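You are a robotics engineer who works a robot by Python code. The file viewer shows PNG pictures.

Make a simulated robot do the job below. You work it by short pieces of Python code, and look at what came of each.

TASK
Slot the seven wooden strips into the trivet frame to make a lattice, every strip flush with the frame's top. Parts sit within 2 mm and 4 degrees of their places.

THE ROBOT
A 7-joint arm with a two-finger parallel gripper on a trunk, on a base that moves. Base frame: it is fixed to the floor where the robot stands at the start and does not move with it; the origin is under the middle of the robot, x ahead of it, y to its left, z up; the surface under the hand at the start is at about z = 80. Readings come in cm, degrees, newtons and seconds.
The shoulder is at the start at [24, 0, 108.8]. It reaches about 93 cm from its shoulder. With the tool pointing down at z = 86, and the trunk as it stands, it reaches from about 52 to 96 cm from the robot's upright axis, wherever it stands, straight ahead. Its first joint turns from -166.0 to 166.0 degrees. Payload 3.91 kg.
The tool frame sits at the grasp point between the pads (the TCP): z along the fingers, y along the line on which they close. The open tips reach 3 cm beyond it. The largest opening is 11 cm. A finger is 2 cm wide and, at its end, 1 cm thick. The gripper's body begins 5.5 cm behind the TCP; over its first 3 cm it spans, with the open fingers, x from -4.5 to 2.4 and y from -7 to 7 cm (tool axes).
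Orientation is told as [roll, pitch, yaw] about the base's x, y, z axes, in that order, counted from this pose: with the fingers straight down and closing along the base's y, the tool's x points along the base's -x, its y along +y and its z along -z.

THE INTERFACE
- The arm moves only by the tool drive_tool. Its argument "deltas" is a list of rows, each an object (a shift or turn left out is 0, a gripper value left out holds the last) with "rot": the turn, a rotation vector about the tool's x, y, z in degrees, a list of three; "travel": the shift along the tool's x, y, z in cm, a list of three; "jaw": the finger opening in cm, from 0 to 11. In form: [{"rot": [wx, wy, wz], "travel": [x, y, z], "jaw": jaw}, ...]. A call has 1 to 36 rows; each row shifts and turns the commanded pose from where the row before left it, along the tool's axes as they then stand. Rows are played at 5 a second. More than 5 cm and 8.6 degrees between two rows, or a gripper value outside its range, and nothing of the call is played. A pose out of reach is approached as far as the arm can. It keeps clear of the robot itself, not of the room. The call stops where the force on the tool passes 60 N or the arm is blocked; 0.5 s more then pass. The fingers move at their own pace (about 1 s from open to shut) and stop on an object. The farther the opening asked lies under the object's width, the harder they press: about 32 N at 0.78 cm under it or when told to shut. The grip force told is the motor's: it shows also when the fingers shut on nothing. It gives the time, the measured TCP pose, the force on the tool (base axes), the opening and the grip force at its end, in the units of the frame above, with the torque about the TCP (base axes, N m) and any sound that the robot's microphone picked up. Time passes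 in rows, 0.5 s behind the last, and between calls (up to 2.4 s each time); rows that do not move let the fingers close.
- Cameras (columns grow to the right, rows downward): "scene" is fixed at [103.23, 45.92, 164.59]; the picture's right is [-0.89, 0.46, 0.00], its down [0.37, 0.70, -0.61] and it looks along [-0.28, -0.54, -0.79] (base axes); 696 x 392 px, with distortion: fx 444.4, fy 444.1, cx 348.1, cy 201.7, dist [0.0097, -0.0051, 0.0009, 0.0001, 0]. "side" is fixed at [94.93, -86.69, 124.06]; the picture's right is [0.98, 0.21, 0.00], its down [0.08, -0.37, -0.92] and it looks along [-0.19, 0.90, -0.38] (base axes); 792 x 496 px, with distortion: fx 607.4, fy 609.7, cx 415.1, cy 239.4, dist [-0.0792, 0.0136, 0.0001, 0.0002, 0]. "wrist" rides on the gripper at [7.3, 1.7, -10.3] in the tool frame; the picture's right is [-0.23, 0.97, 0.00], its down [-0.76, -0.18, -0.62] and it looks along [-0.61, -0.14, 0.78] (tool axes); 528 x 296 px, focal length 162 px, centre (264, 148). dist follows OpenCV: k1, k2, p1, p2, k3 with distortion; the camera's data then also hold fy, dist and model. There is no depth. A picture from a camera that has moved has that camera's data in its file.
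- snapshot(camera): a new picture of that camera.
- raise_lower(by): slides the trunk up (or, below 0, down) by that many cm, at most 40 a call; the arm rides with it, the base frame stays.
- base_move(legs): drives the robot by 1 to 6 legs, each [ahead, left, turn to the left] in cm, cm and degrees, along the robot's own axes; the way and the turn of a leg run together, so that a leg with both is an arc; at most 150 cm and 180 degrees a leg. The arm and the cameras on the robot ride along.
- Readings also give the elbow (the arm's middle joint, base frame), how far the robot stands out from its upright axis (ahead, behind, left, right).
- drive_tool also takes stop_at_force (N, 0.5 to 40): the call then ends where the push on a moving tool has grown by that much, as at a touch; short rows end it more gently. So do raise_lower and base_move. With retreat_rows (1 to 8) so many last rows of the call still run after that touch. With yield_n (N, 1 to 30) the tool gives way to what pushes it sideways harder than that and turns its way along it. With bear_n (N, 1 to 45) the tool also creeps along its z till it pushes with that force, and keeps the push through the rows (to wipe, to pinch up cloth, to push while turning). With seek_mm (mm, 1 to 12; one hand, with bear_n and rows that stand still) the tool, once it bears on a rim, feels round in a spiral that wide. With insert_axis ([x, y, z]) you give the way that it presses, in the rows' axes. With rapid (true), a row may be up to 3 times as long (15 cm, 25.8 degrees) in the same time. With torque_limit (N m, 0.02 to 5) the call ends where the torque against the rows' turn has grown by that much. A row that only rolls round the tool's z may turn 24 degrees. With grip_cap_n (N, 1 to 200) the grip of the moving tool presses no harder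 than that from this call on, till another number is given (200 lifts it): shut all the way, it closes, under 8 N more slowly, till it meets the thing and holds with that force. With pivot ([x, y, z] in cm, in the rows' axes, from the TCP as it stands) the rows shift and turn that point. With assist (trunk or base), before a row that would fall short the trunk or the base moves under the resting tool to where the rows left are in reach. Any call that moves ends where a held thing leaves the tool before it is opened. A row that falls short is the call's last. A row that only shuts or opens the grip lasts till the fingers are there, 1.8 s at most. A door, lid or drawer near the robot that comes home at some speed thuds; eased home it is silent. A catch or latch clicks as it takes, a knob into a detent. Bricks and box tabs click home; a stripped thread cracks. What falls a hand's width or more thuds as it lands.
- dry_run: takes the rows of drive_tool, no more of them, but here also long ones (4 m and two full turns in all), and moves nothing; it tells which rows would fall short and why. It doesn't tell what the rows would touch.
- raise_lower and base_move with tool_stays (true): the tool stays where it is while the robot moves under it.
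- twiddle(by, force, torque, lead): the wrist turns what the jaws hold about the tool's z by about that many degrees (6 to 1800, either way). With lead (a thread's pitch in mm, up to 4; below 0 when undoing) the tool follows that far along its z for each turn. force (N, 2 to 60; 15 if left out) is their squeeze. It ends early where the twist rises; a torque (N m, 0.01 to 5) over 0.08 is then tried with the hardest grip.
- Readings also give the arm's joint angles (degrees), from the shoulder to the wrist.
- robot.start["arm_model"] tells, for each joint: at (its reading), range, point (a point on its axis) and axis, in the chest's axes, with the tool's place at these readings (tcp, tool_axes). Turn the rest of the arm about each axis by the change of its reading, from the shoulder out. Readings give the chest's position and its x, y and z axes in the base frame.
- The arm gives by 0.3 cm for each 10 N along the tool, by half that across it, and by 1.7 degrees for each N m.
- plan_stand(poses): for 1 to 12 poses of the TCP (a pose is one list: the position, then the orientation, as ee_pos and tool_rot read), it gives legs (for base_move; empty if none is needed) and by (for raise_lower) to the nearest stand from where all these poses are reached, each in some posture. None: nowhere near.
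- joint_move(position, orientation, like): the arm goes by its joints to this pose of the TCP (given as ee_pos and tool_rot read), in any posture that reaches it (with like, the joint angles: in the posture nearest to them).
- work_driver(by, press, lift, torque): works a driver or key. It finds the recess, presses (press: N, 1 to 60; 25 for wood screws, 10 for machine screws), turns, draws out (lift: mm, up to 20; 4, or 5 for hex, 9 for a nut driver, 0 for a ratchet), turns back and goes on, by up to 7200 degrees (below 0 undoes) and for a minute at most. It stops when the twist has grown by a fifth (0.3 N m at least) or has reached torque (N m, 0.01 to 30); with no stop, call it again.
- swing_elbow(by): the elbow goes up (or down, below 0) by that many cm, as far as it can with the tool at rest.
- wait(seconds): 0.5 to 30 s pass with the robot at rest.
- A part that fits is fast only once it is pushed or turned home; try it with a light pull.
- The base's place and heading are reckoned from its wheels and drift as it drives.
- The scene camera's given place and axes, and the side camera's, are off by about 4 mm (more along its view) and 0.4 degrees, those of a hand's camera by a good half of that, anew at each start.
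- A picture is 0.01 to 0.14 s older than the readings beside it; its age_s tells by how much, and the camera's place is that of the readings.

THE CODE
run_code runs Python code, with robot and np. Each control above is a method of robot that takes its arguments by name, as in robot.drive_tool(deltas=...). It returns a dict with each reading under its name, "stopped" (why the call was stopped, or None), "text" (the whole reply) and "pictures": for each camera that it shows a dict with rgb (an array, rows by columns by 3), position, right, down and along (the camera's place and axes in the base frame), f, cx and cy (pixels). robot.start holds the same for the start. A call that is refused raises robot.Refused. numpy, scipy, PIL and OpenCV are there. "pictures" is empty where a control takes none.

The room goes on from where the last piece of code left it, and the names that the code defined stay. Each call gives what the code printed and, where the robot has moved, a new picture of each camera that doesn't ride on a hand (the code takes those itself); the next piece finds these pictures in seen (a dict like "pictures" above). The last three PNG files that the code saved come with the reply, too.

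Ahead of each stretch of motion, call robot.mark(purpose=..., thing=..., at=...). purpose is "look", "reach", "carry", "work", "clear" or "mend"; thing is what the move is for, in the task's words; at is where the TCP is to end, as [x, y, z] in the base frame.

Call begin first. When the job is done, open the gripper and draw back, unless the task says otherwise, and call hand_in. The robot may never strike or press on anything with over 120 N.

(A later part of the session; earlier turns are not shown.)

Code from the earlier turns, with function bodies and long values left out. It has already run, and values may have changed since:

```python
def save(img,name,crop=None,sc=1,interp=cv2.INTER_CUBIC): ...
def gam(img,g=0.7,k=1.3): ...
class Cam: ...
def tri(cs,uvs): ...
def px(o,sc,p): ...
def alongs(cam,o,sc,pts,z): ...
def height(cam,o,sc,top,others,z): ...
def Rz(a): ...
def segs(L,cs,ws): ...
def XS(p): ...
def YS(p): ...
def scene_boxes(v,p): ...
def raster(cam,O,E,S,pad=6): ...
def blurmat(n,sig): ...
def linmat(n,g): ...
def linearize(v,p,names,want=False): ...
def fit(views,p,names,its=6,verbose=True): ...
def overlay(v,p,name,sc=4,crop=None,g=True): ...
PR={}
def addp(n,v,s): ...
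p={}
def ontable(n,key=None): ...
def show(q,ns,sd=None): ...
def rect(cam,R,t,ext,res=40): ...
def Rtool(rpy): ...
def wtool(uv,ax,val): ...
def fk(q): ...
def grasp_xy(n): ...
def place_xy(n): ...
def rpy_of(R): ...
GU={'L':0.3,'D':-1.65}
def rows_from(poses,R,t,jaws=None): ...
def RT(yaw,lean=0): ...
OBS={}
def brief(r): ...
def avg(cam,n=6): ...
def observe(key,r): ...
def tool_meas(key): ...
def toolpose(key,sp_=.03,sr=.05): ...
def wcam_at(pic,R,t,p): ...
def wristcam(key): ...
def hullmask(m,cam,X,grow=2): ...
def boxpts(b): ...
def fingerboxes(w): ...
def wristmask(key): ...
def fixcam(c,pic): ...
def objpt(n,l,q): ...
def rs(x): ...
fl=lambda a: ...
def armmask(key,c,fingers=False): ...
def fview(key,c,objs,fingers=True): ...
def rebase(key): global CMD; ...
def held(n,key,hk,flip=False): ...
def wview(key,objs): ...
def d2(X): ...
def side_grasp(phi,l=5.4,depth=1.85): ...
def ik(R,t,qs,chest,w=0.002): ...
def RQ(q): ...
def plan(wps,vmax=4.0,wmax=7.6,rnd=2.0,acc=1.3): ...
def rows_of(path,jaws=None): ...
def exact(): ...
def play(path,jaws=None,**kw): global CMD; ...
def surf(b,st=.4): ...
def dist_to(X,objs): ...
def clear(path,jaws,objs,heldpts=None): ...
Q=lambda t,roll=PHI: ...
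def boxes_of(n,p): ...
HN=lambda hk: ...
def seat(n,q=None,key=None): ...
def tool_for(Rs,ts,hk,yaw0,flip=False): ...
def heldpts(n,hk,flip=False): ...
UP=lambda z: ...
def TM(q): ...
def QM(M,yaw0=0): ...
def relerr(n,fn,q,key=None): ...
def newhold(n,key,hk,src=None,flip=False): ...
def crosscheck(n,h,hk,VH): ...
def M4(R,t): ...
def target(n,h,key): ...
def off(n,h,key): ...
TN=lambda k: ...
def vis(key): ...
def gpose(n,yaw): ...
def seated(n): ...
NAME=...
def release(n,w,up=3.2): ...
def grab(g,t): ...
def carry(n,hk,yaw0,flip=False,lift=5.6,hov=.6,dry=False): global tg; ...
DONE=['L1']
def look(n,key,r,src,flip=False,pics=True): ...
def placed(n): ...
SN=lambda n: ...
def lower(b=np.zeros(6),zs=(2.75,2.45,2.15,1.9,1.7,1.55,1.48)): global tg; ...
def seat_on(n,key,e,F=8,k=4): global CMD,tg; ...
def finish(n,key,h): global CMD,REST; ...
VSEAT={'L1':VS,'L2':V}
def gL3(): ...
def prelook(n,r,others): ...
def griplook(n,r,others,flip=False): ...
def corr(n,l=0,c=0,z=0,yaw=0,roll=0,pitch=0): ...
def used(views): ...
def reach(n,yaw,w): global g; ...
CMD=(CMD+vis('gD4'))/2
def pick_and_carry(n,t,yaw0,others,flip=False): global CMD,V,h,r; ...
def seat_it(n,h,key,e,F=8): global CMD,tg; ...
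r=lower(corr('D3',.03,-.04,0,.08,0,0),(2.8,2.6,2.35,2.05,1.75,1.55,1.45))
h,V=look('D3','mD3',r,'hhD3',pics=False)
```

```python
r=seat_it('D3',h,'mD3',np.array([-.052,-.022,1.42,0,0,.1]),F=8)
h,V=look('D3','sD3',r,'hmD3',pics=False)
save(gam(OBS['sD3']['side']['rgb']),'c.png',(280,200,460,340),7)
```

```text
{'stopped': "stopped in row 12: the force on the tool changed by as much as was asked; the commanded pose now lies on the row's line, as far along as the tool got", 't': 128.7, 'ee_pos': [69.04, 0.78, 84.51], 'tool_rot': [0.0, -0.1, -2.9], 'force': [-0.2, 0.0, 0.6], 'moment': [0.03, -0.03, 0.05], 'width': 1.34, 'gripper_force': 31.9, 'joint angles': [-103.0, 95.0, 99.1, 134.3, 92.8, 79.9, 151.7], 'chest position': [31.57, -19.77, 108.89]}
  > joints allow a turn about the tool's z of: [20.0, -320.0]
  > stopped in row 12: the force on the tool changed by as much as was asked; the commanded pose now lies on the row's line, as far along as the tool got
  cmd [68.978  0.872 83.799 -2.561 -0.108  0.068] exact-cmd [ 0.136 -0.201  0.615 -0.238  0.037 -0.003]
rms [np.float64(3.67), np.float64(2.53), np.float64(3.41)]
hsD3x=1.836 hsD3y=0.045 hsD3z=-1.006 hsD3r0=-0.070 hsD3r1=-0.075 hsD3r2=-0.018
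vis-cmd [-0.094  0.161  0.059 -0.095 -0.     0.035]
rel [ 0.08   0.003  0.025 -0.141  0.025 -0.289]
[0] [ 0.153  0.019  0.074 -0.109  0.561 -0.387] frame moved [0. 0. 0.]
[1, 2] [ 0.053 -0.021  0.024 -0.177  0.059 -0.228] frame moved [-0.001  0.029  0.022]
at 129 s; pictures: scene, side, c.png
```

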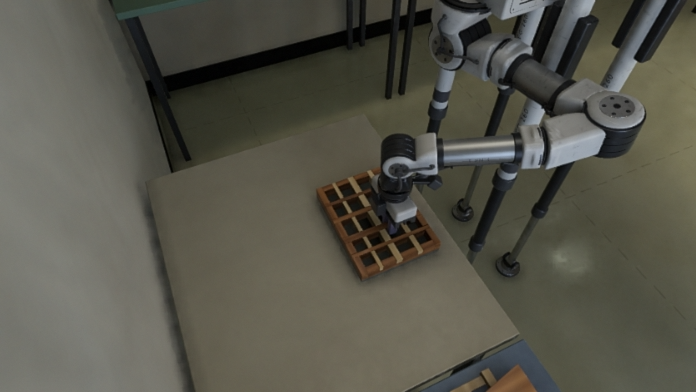

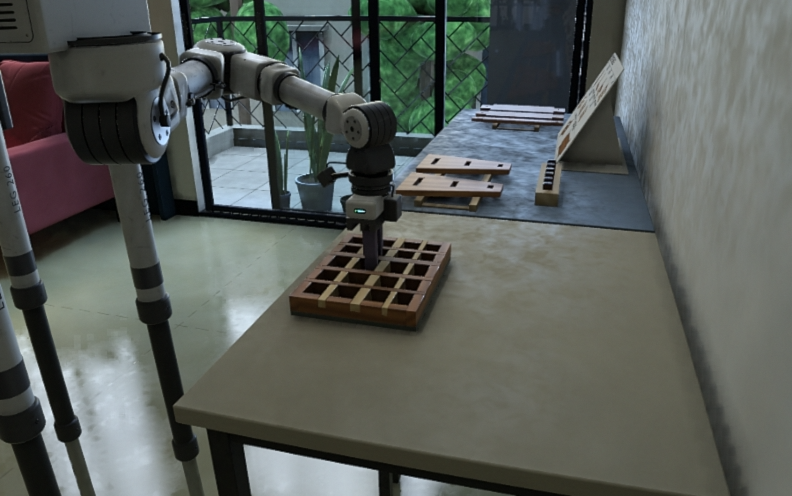

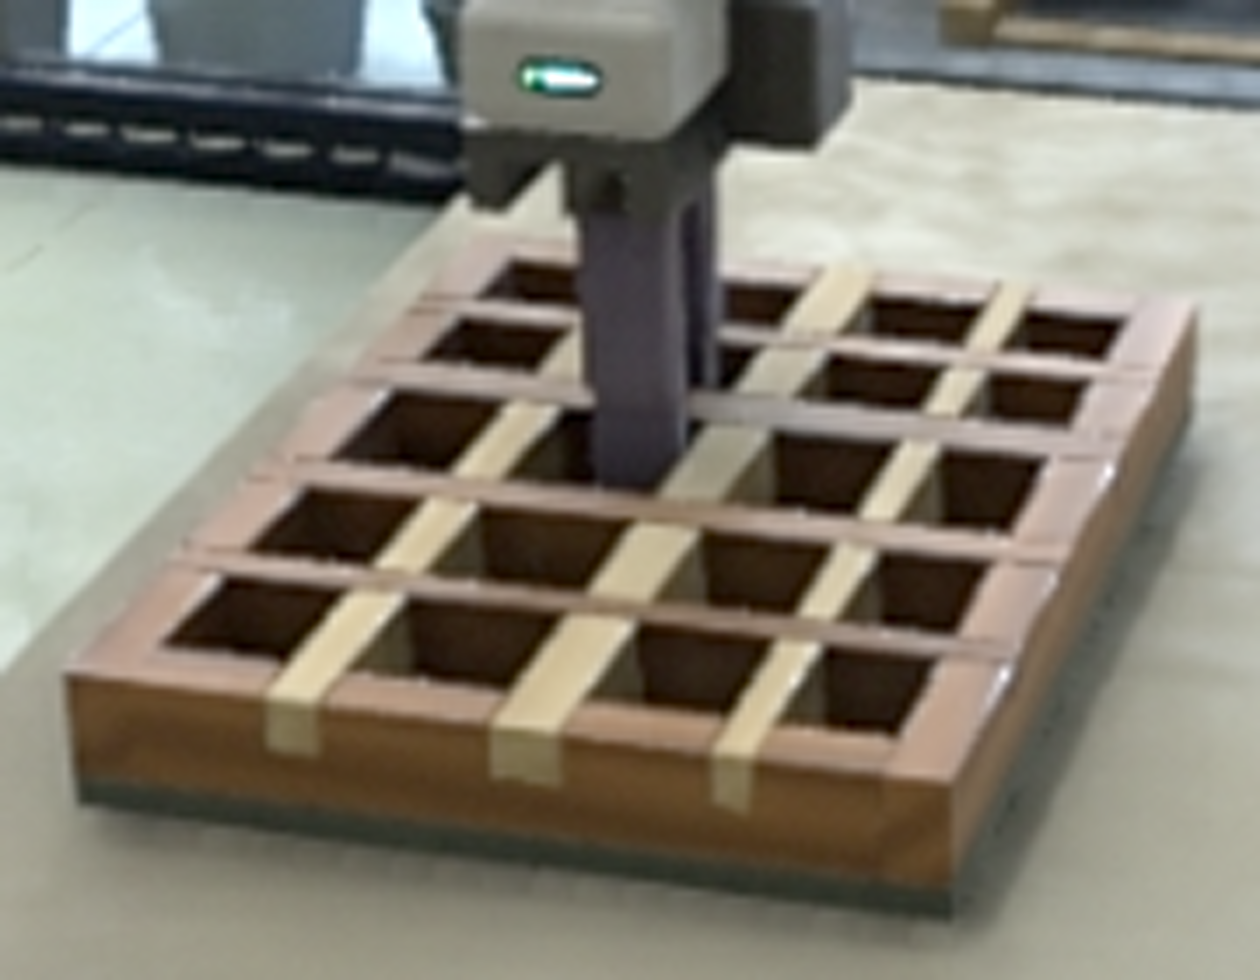

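```python
VSEAT['D3']=V; finish('D3','sD3',h)
end=CMD+[-2,4,17,0,0,0]
path=np.vstack([CMD,plan([CMD,CMD+UP(7),end],acc=1.0)])
jw=[2.8]+[11 if q[2]>CMD[2]+7 else None for q in path[1:]]
d=robot.dry_run(deltas=rows_of(path))['text']; print(d); assert d.startswith('every')
robot.mark(purpose='clear',thing=NAME['D3'],at=fl(end[:3]))
r=play(path,jw); o=observe('end',r); toolpose('end',.1,.15)
base=[ontable('F')]+[placed(m) for m in DONE]
V=[wview('end',base)]+[fview('end',c,base,False) for c in('scene','side')]
fit(V[:1],p,TN('end'),its=8,verbose=False)
for m in DONE:
    for k,s_ in zip('lczap',(.3,.3,.5,1.5,1.5)): PR['s'+m+'_'+k]=(0,s_)
q=dict(p); sd=fit(V,q,TN('end')+sum([SN(m) for m in DONE],[])+['Fx','Fy','Fa'],its=8,verbose=False)
for m in DONE: print(m,'along, across, up (mm)',np.round([10*q[k] for k in SN(m)[:3]],1),'yaw, pitch',np.round([q[k] for k in SN(m)[3:]],2))
print('frame moved',[round(q[k]-p[k],3) for k in('Fx','Fy','Fa')])
save(gam(o['wrist']['rgb'],.8,1.2),'a.png',None,3); save(gam(o['side']['rgb']),'b.png',(280,220,460,340),8); save(gam(o['scene']['rgb']),'c.png',(305,150,450,290),7)
```

```text
every row is in reach
{'stopped': None, 't': 131.6, 'ee_pos': [67.0, 4.73, 101.39], 'tool_rot': [-0.3, 0.0, -2.8], 'force': [0.4, 0.2, 0.6], 'moment': [-0.03, -0.02, 0.0], 'width': 11.02, 'gripper_force': 0.1, 'joint angles': [-111.5, 104.3, 74.1, 128.4, 68.7, 92.9, 163.3], 'chest position': [31.58, -19.77, 108.9]}
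  > joints allow a turn about the tool's z of: [10.0, -40.0]
  cmd [ 67.02    4.832 101.472  -2.895  -0.071   0.1  ] exact-cmd [ 0.046 -0.09  -0.11   0.015 -0.371 -0.248]
L1 along, across, up (mm) [-0.  -0.1  0.1] yaw, pitch [-0.01 -0.04]
L2 along, across, up (mm) [ 0.  -0.2  0.1] yaw, pitch [ 0.09 -0.07]
L3 along, across, up (mm) [ 0.1 -0.1  0.1] yaw, pitch [-0.16 -0.1 ]
D4 along, across, up (mm) [ 0.3 -0.1  0.2] yaw, pitch [0.08 0.03]
D2 along, across, up (mm) [0.  0.  0.2] yaw, pitch [0.34 0.08]
D1 along, across, up (mm) [-0.1  0.4 -0.1] yaw, pitch [-0.14 -0.07]
D3 along, across, up (mm) [0.4 0.3 0.1] yaw, pitch [-0.57 -0.09]
frame moved [np.float64(0.0), np.float64(-0.001), np.float64(0.054)]
at 132 s; pictures: scene, side, a.png, b.png, c.png
```

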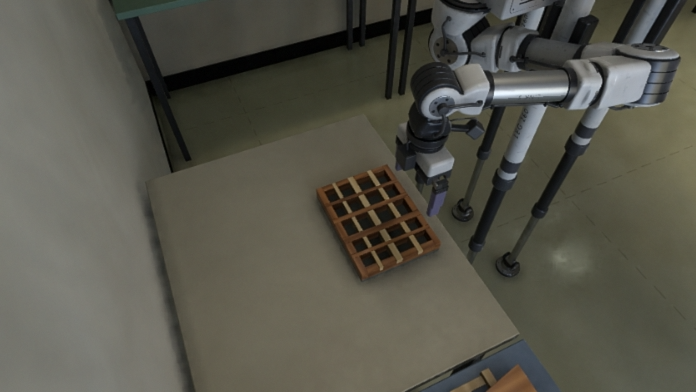

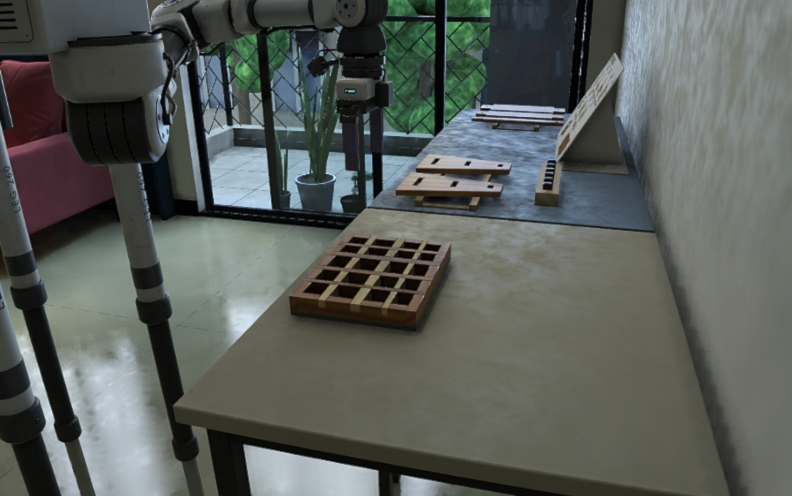

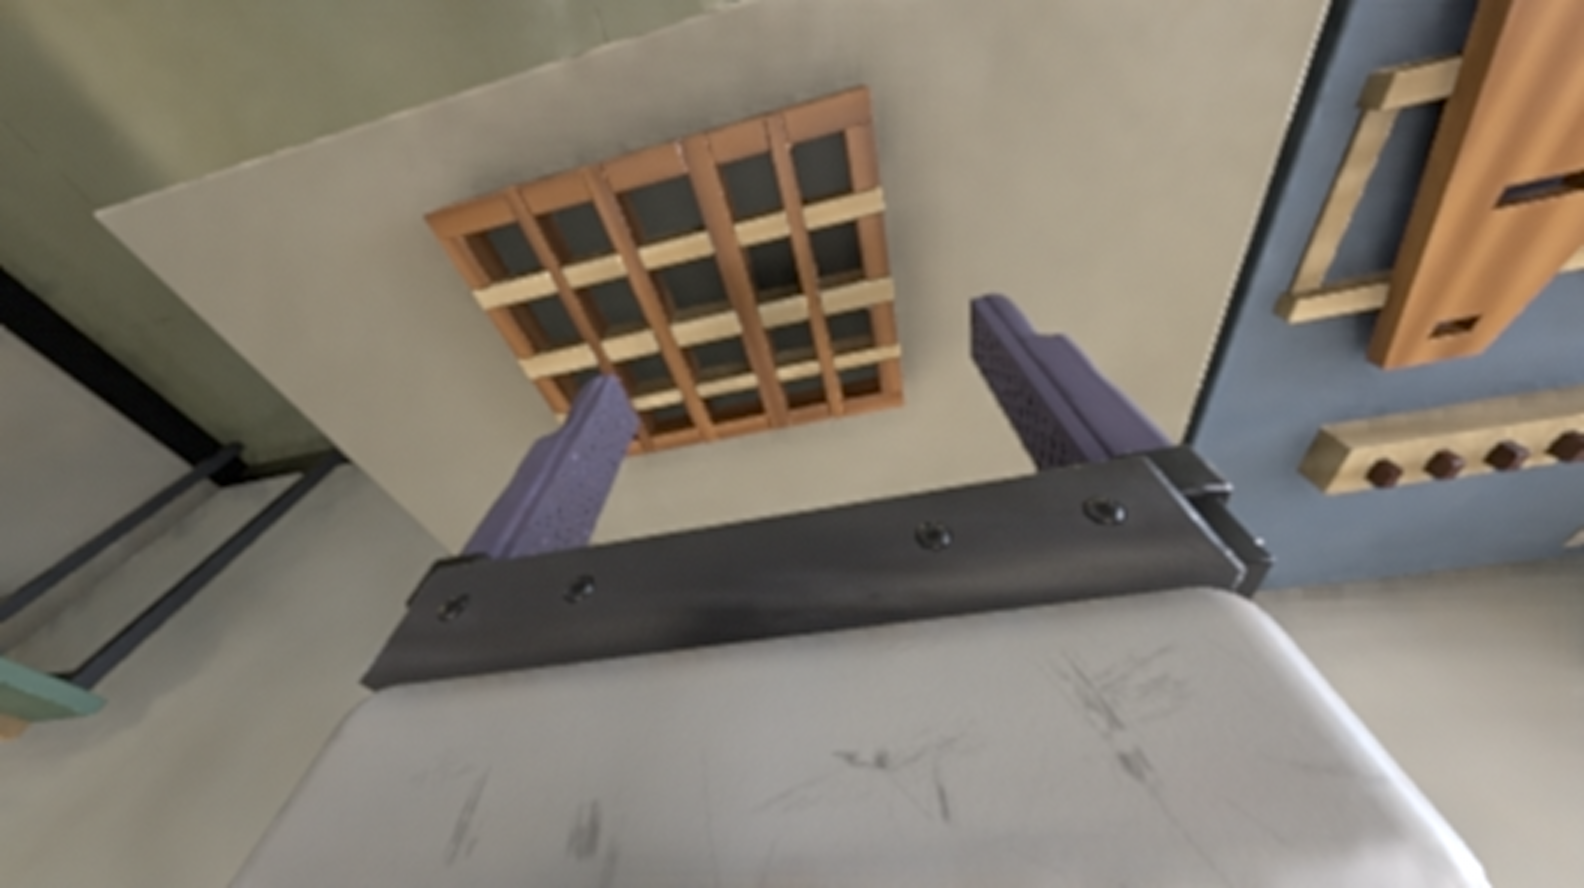

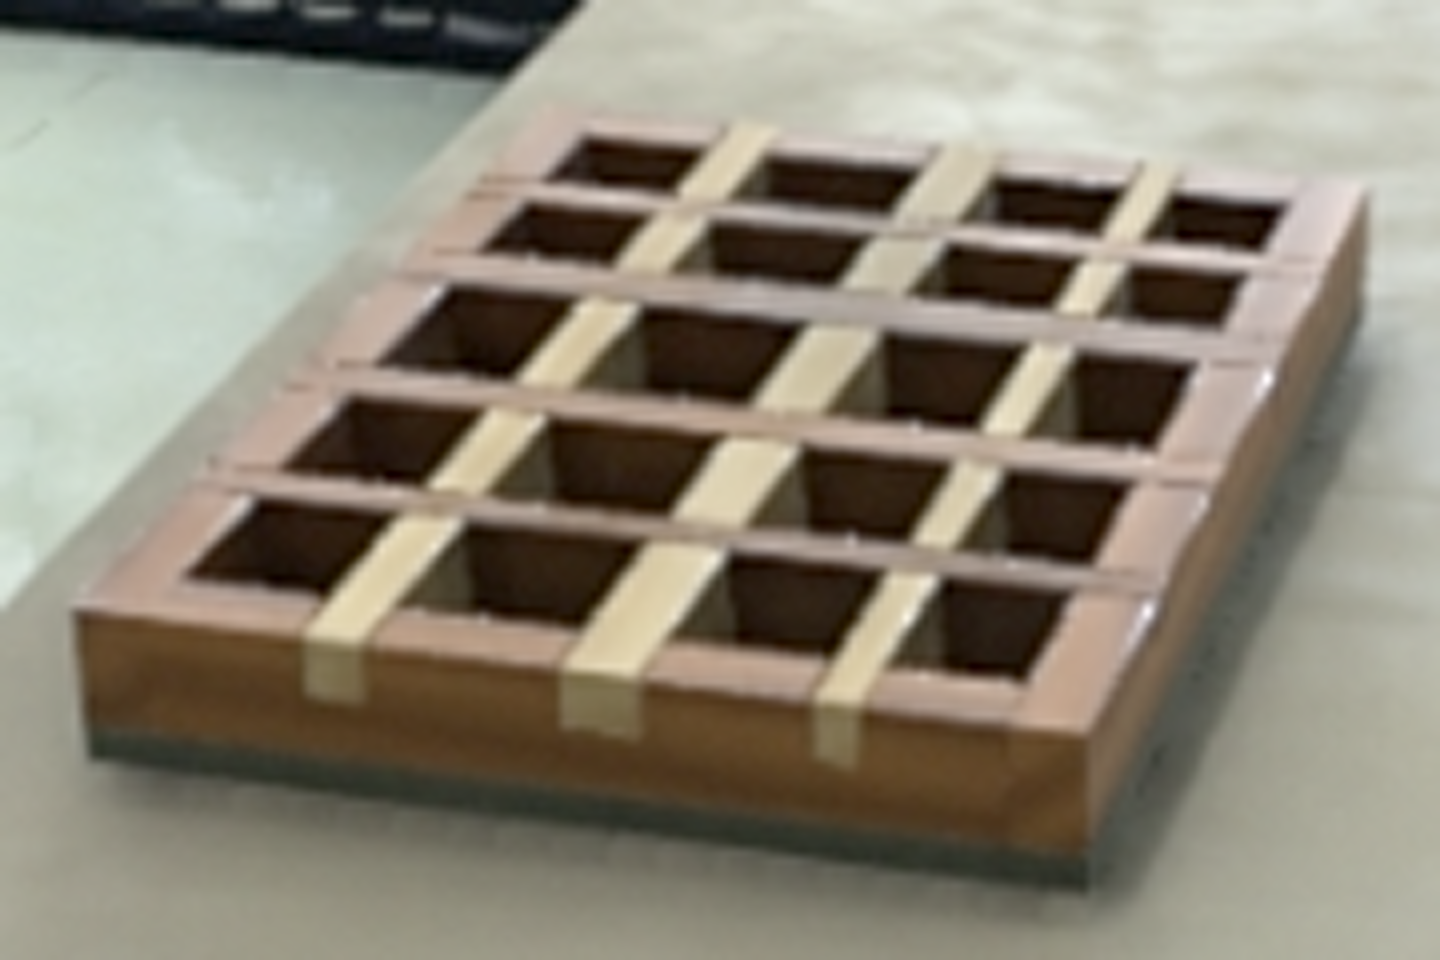

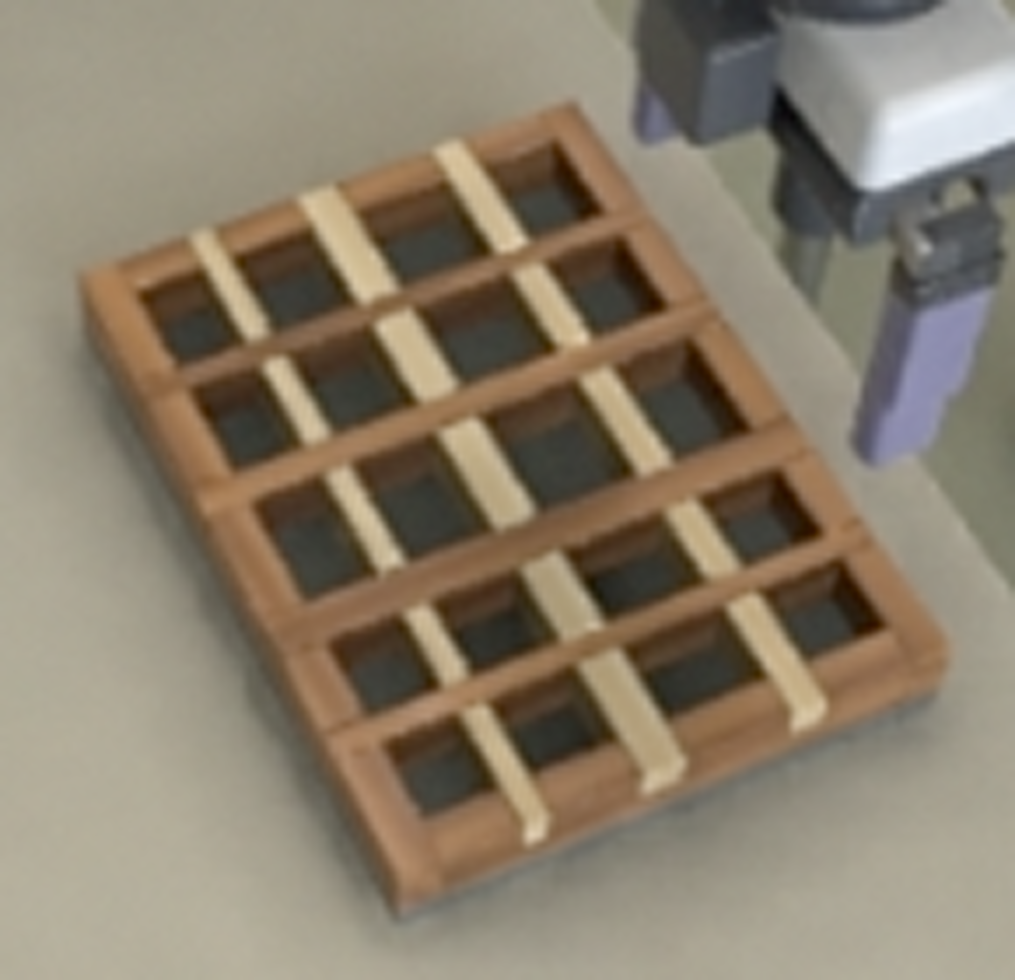

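Request:
hand_in()

```text
Handed in.
```

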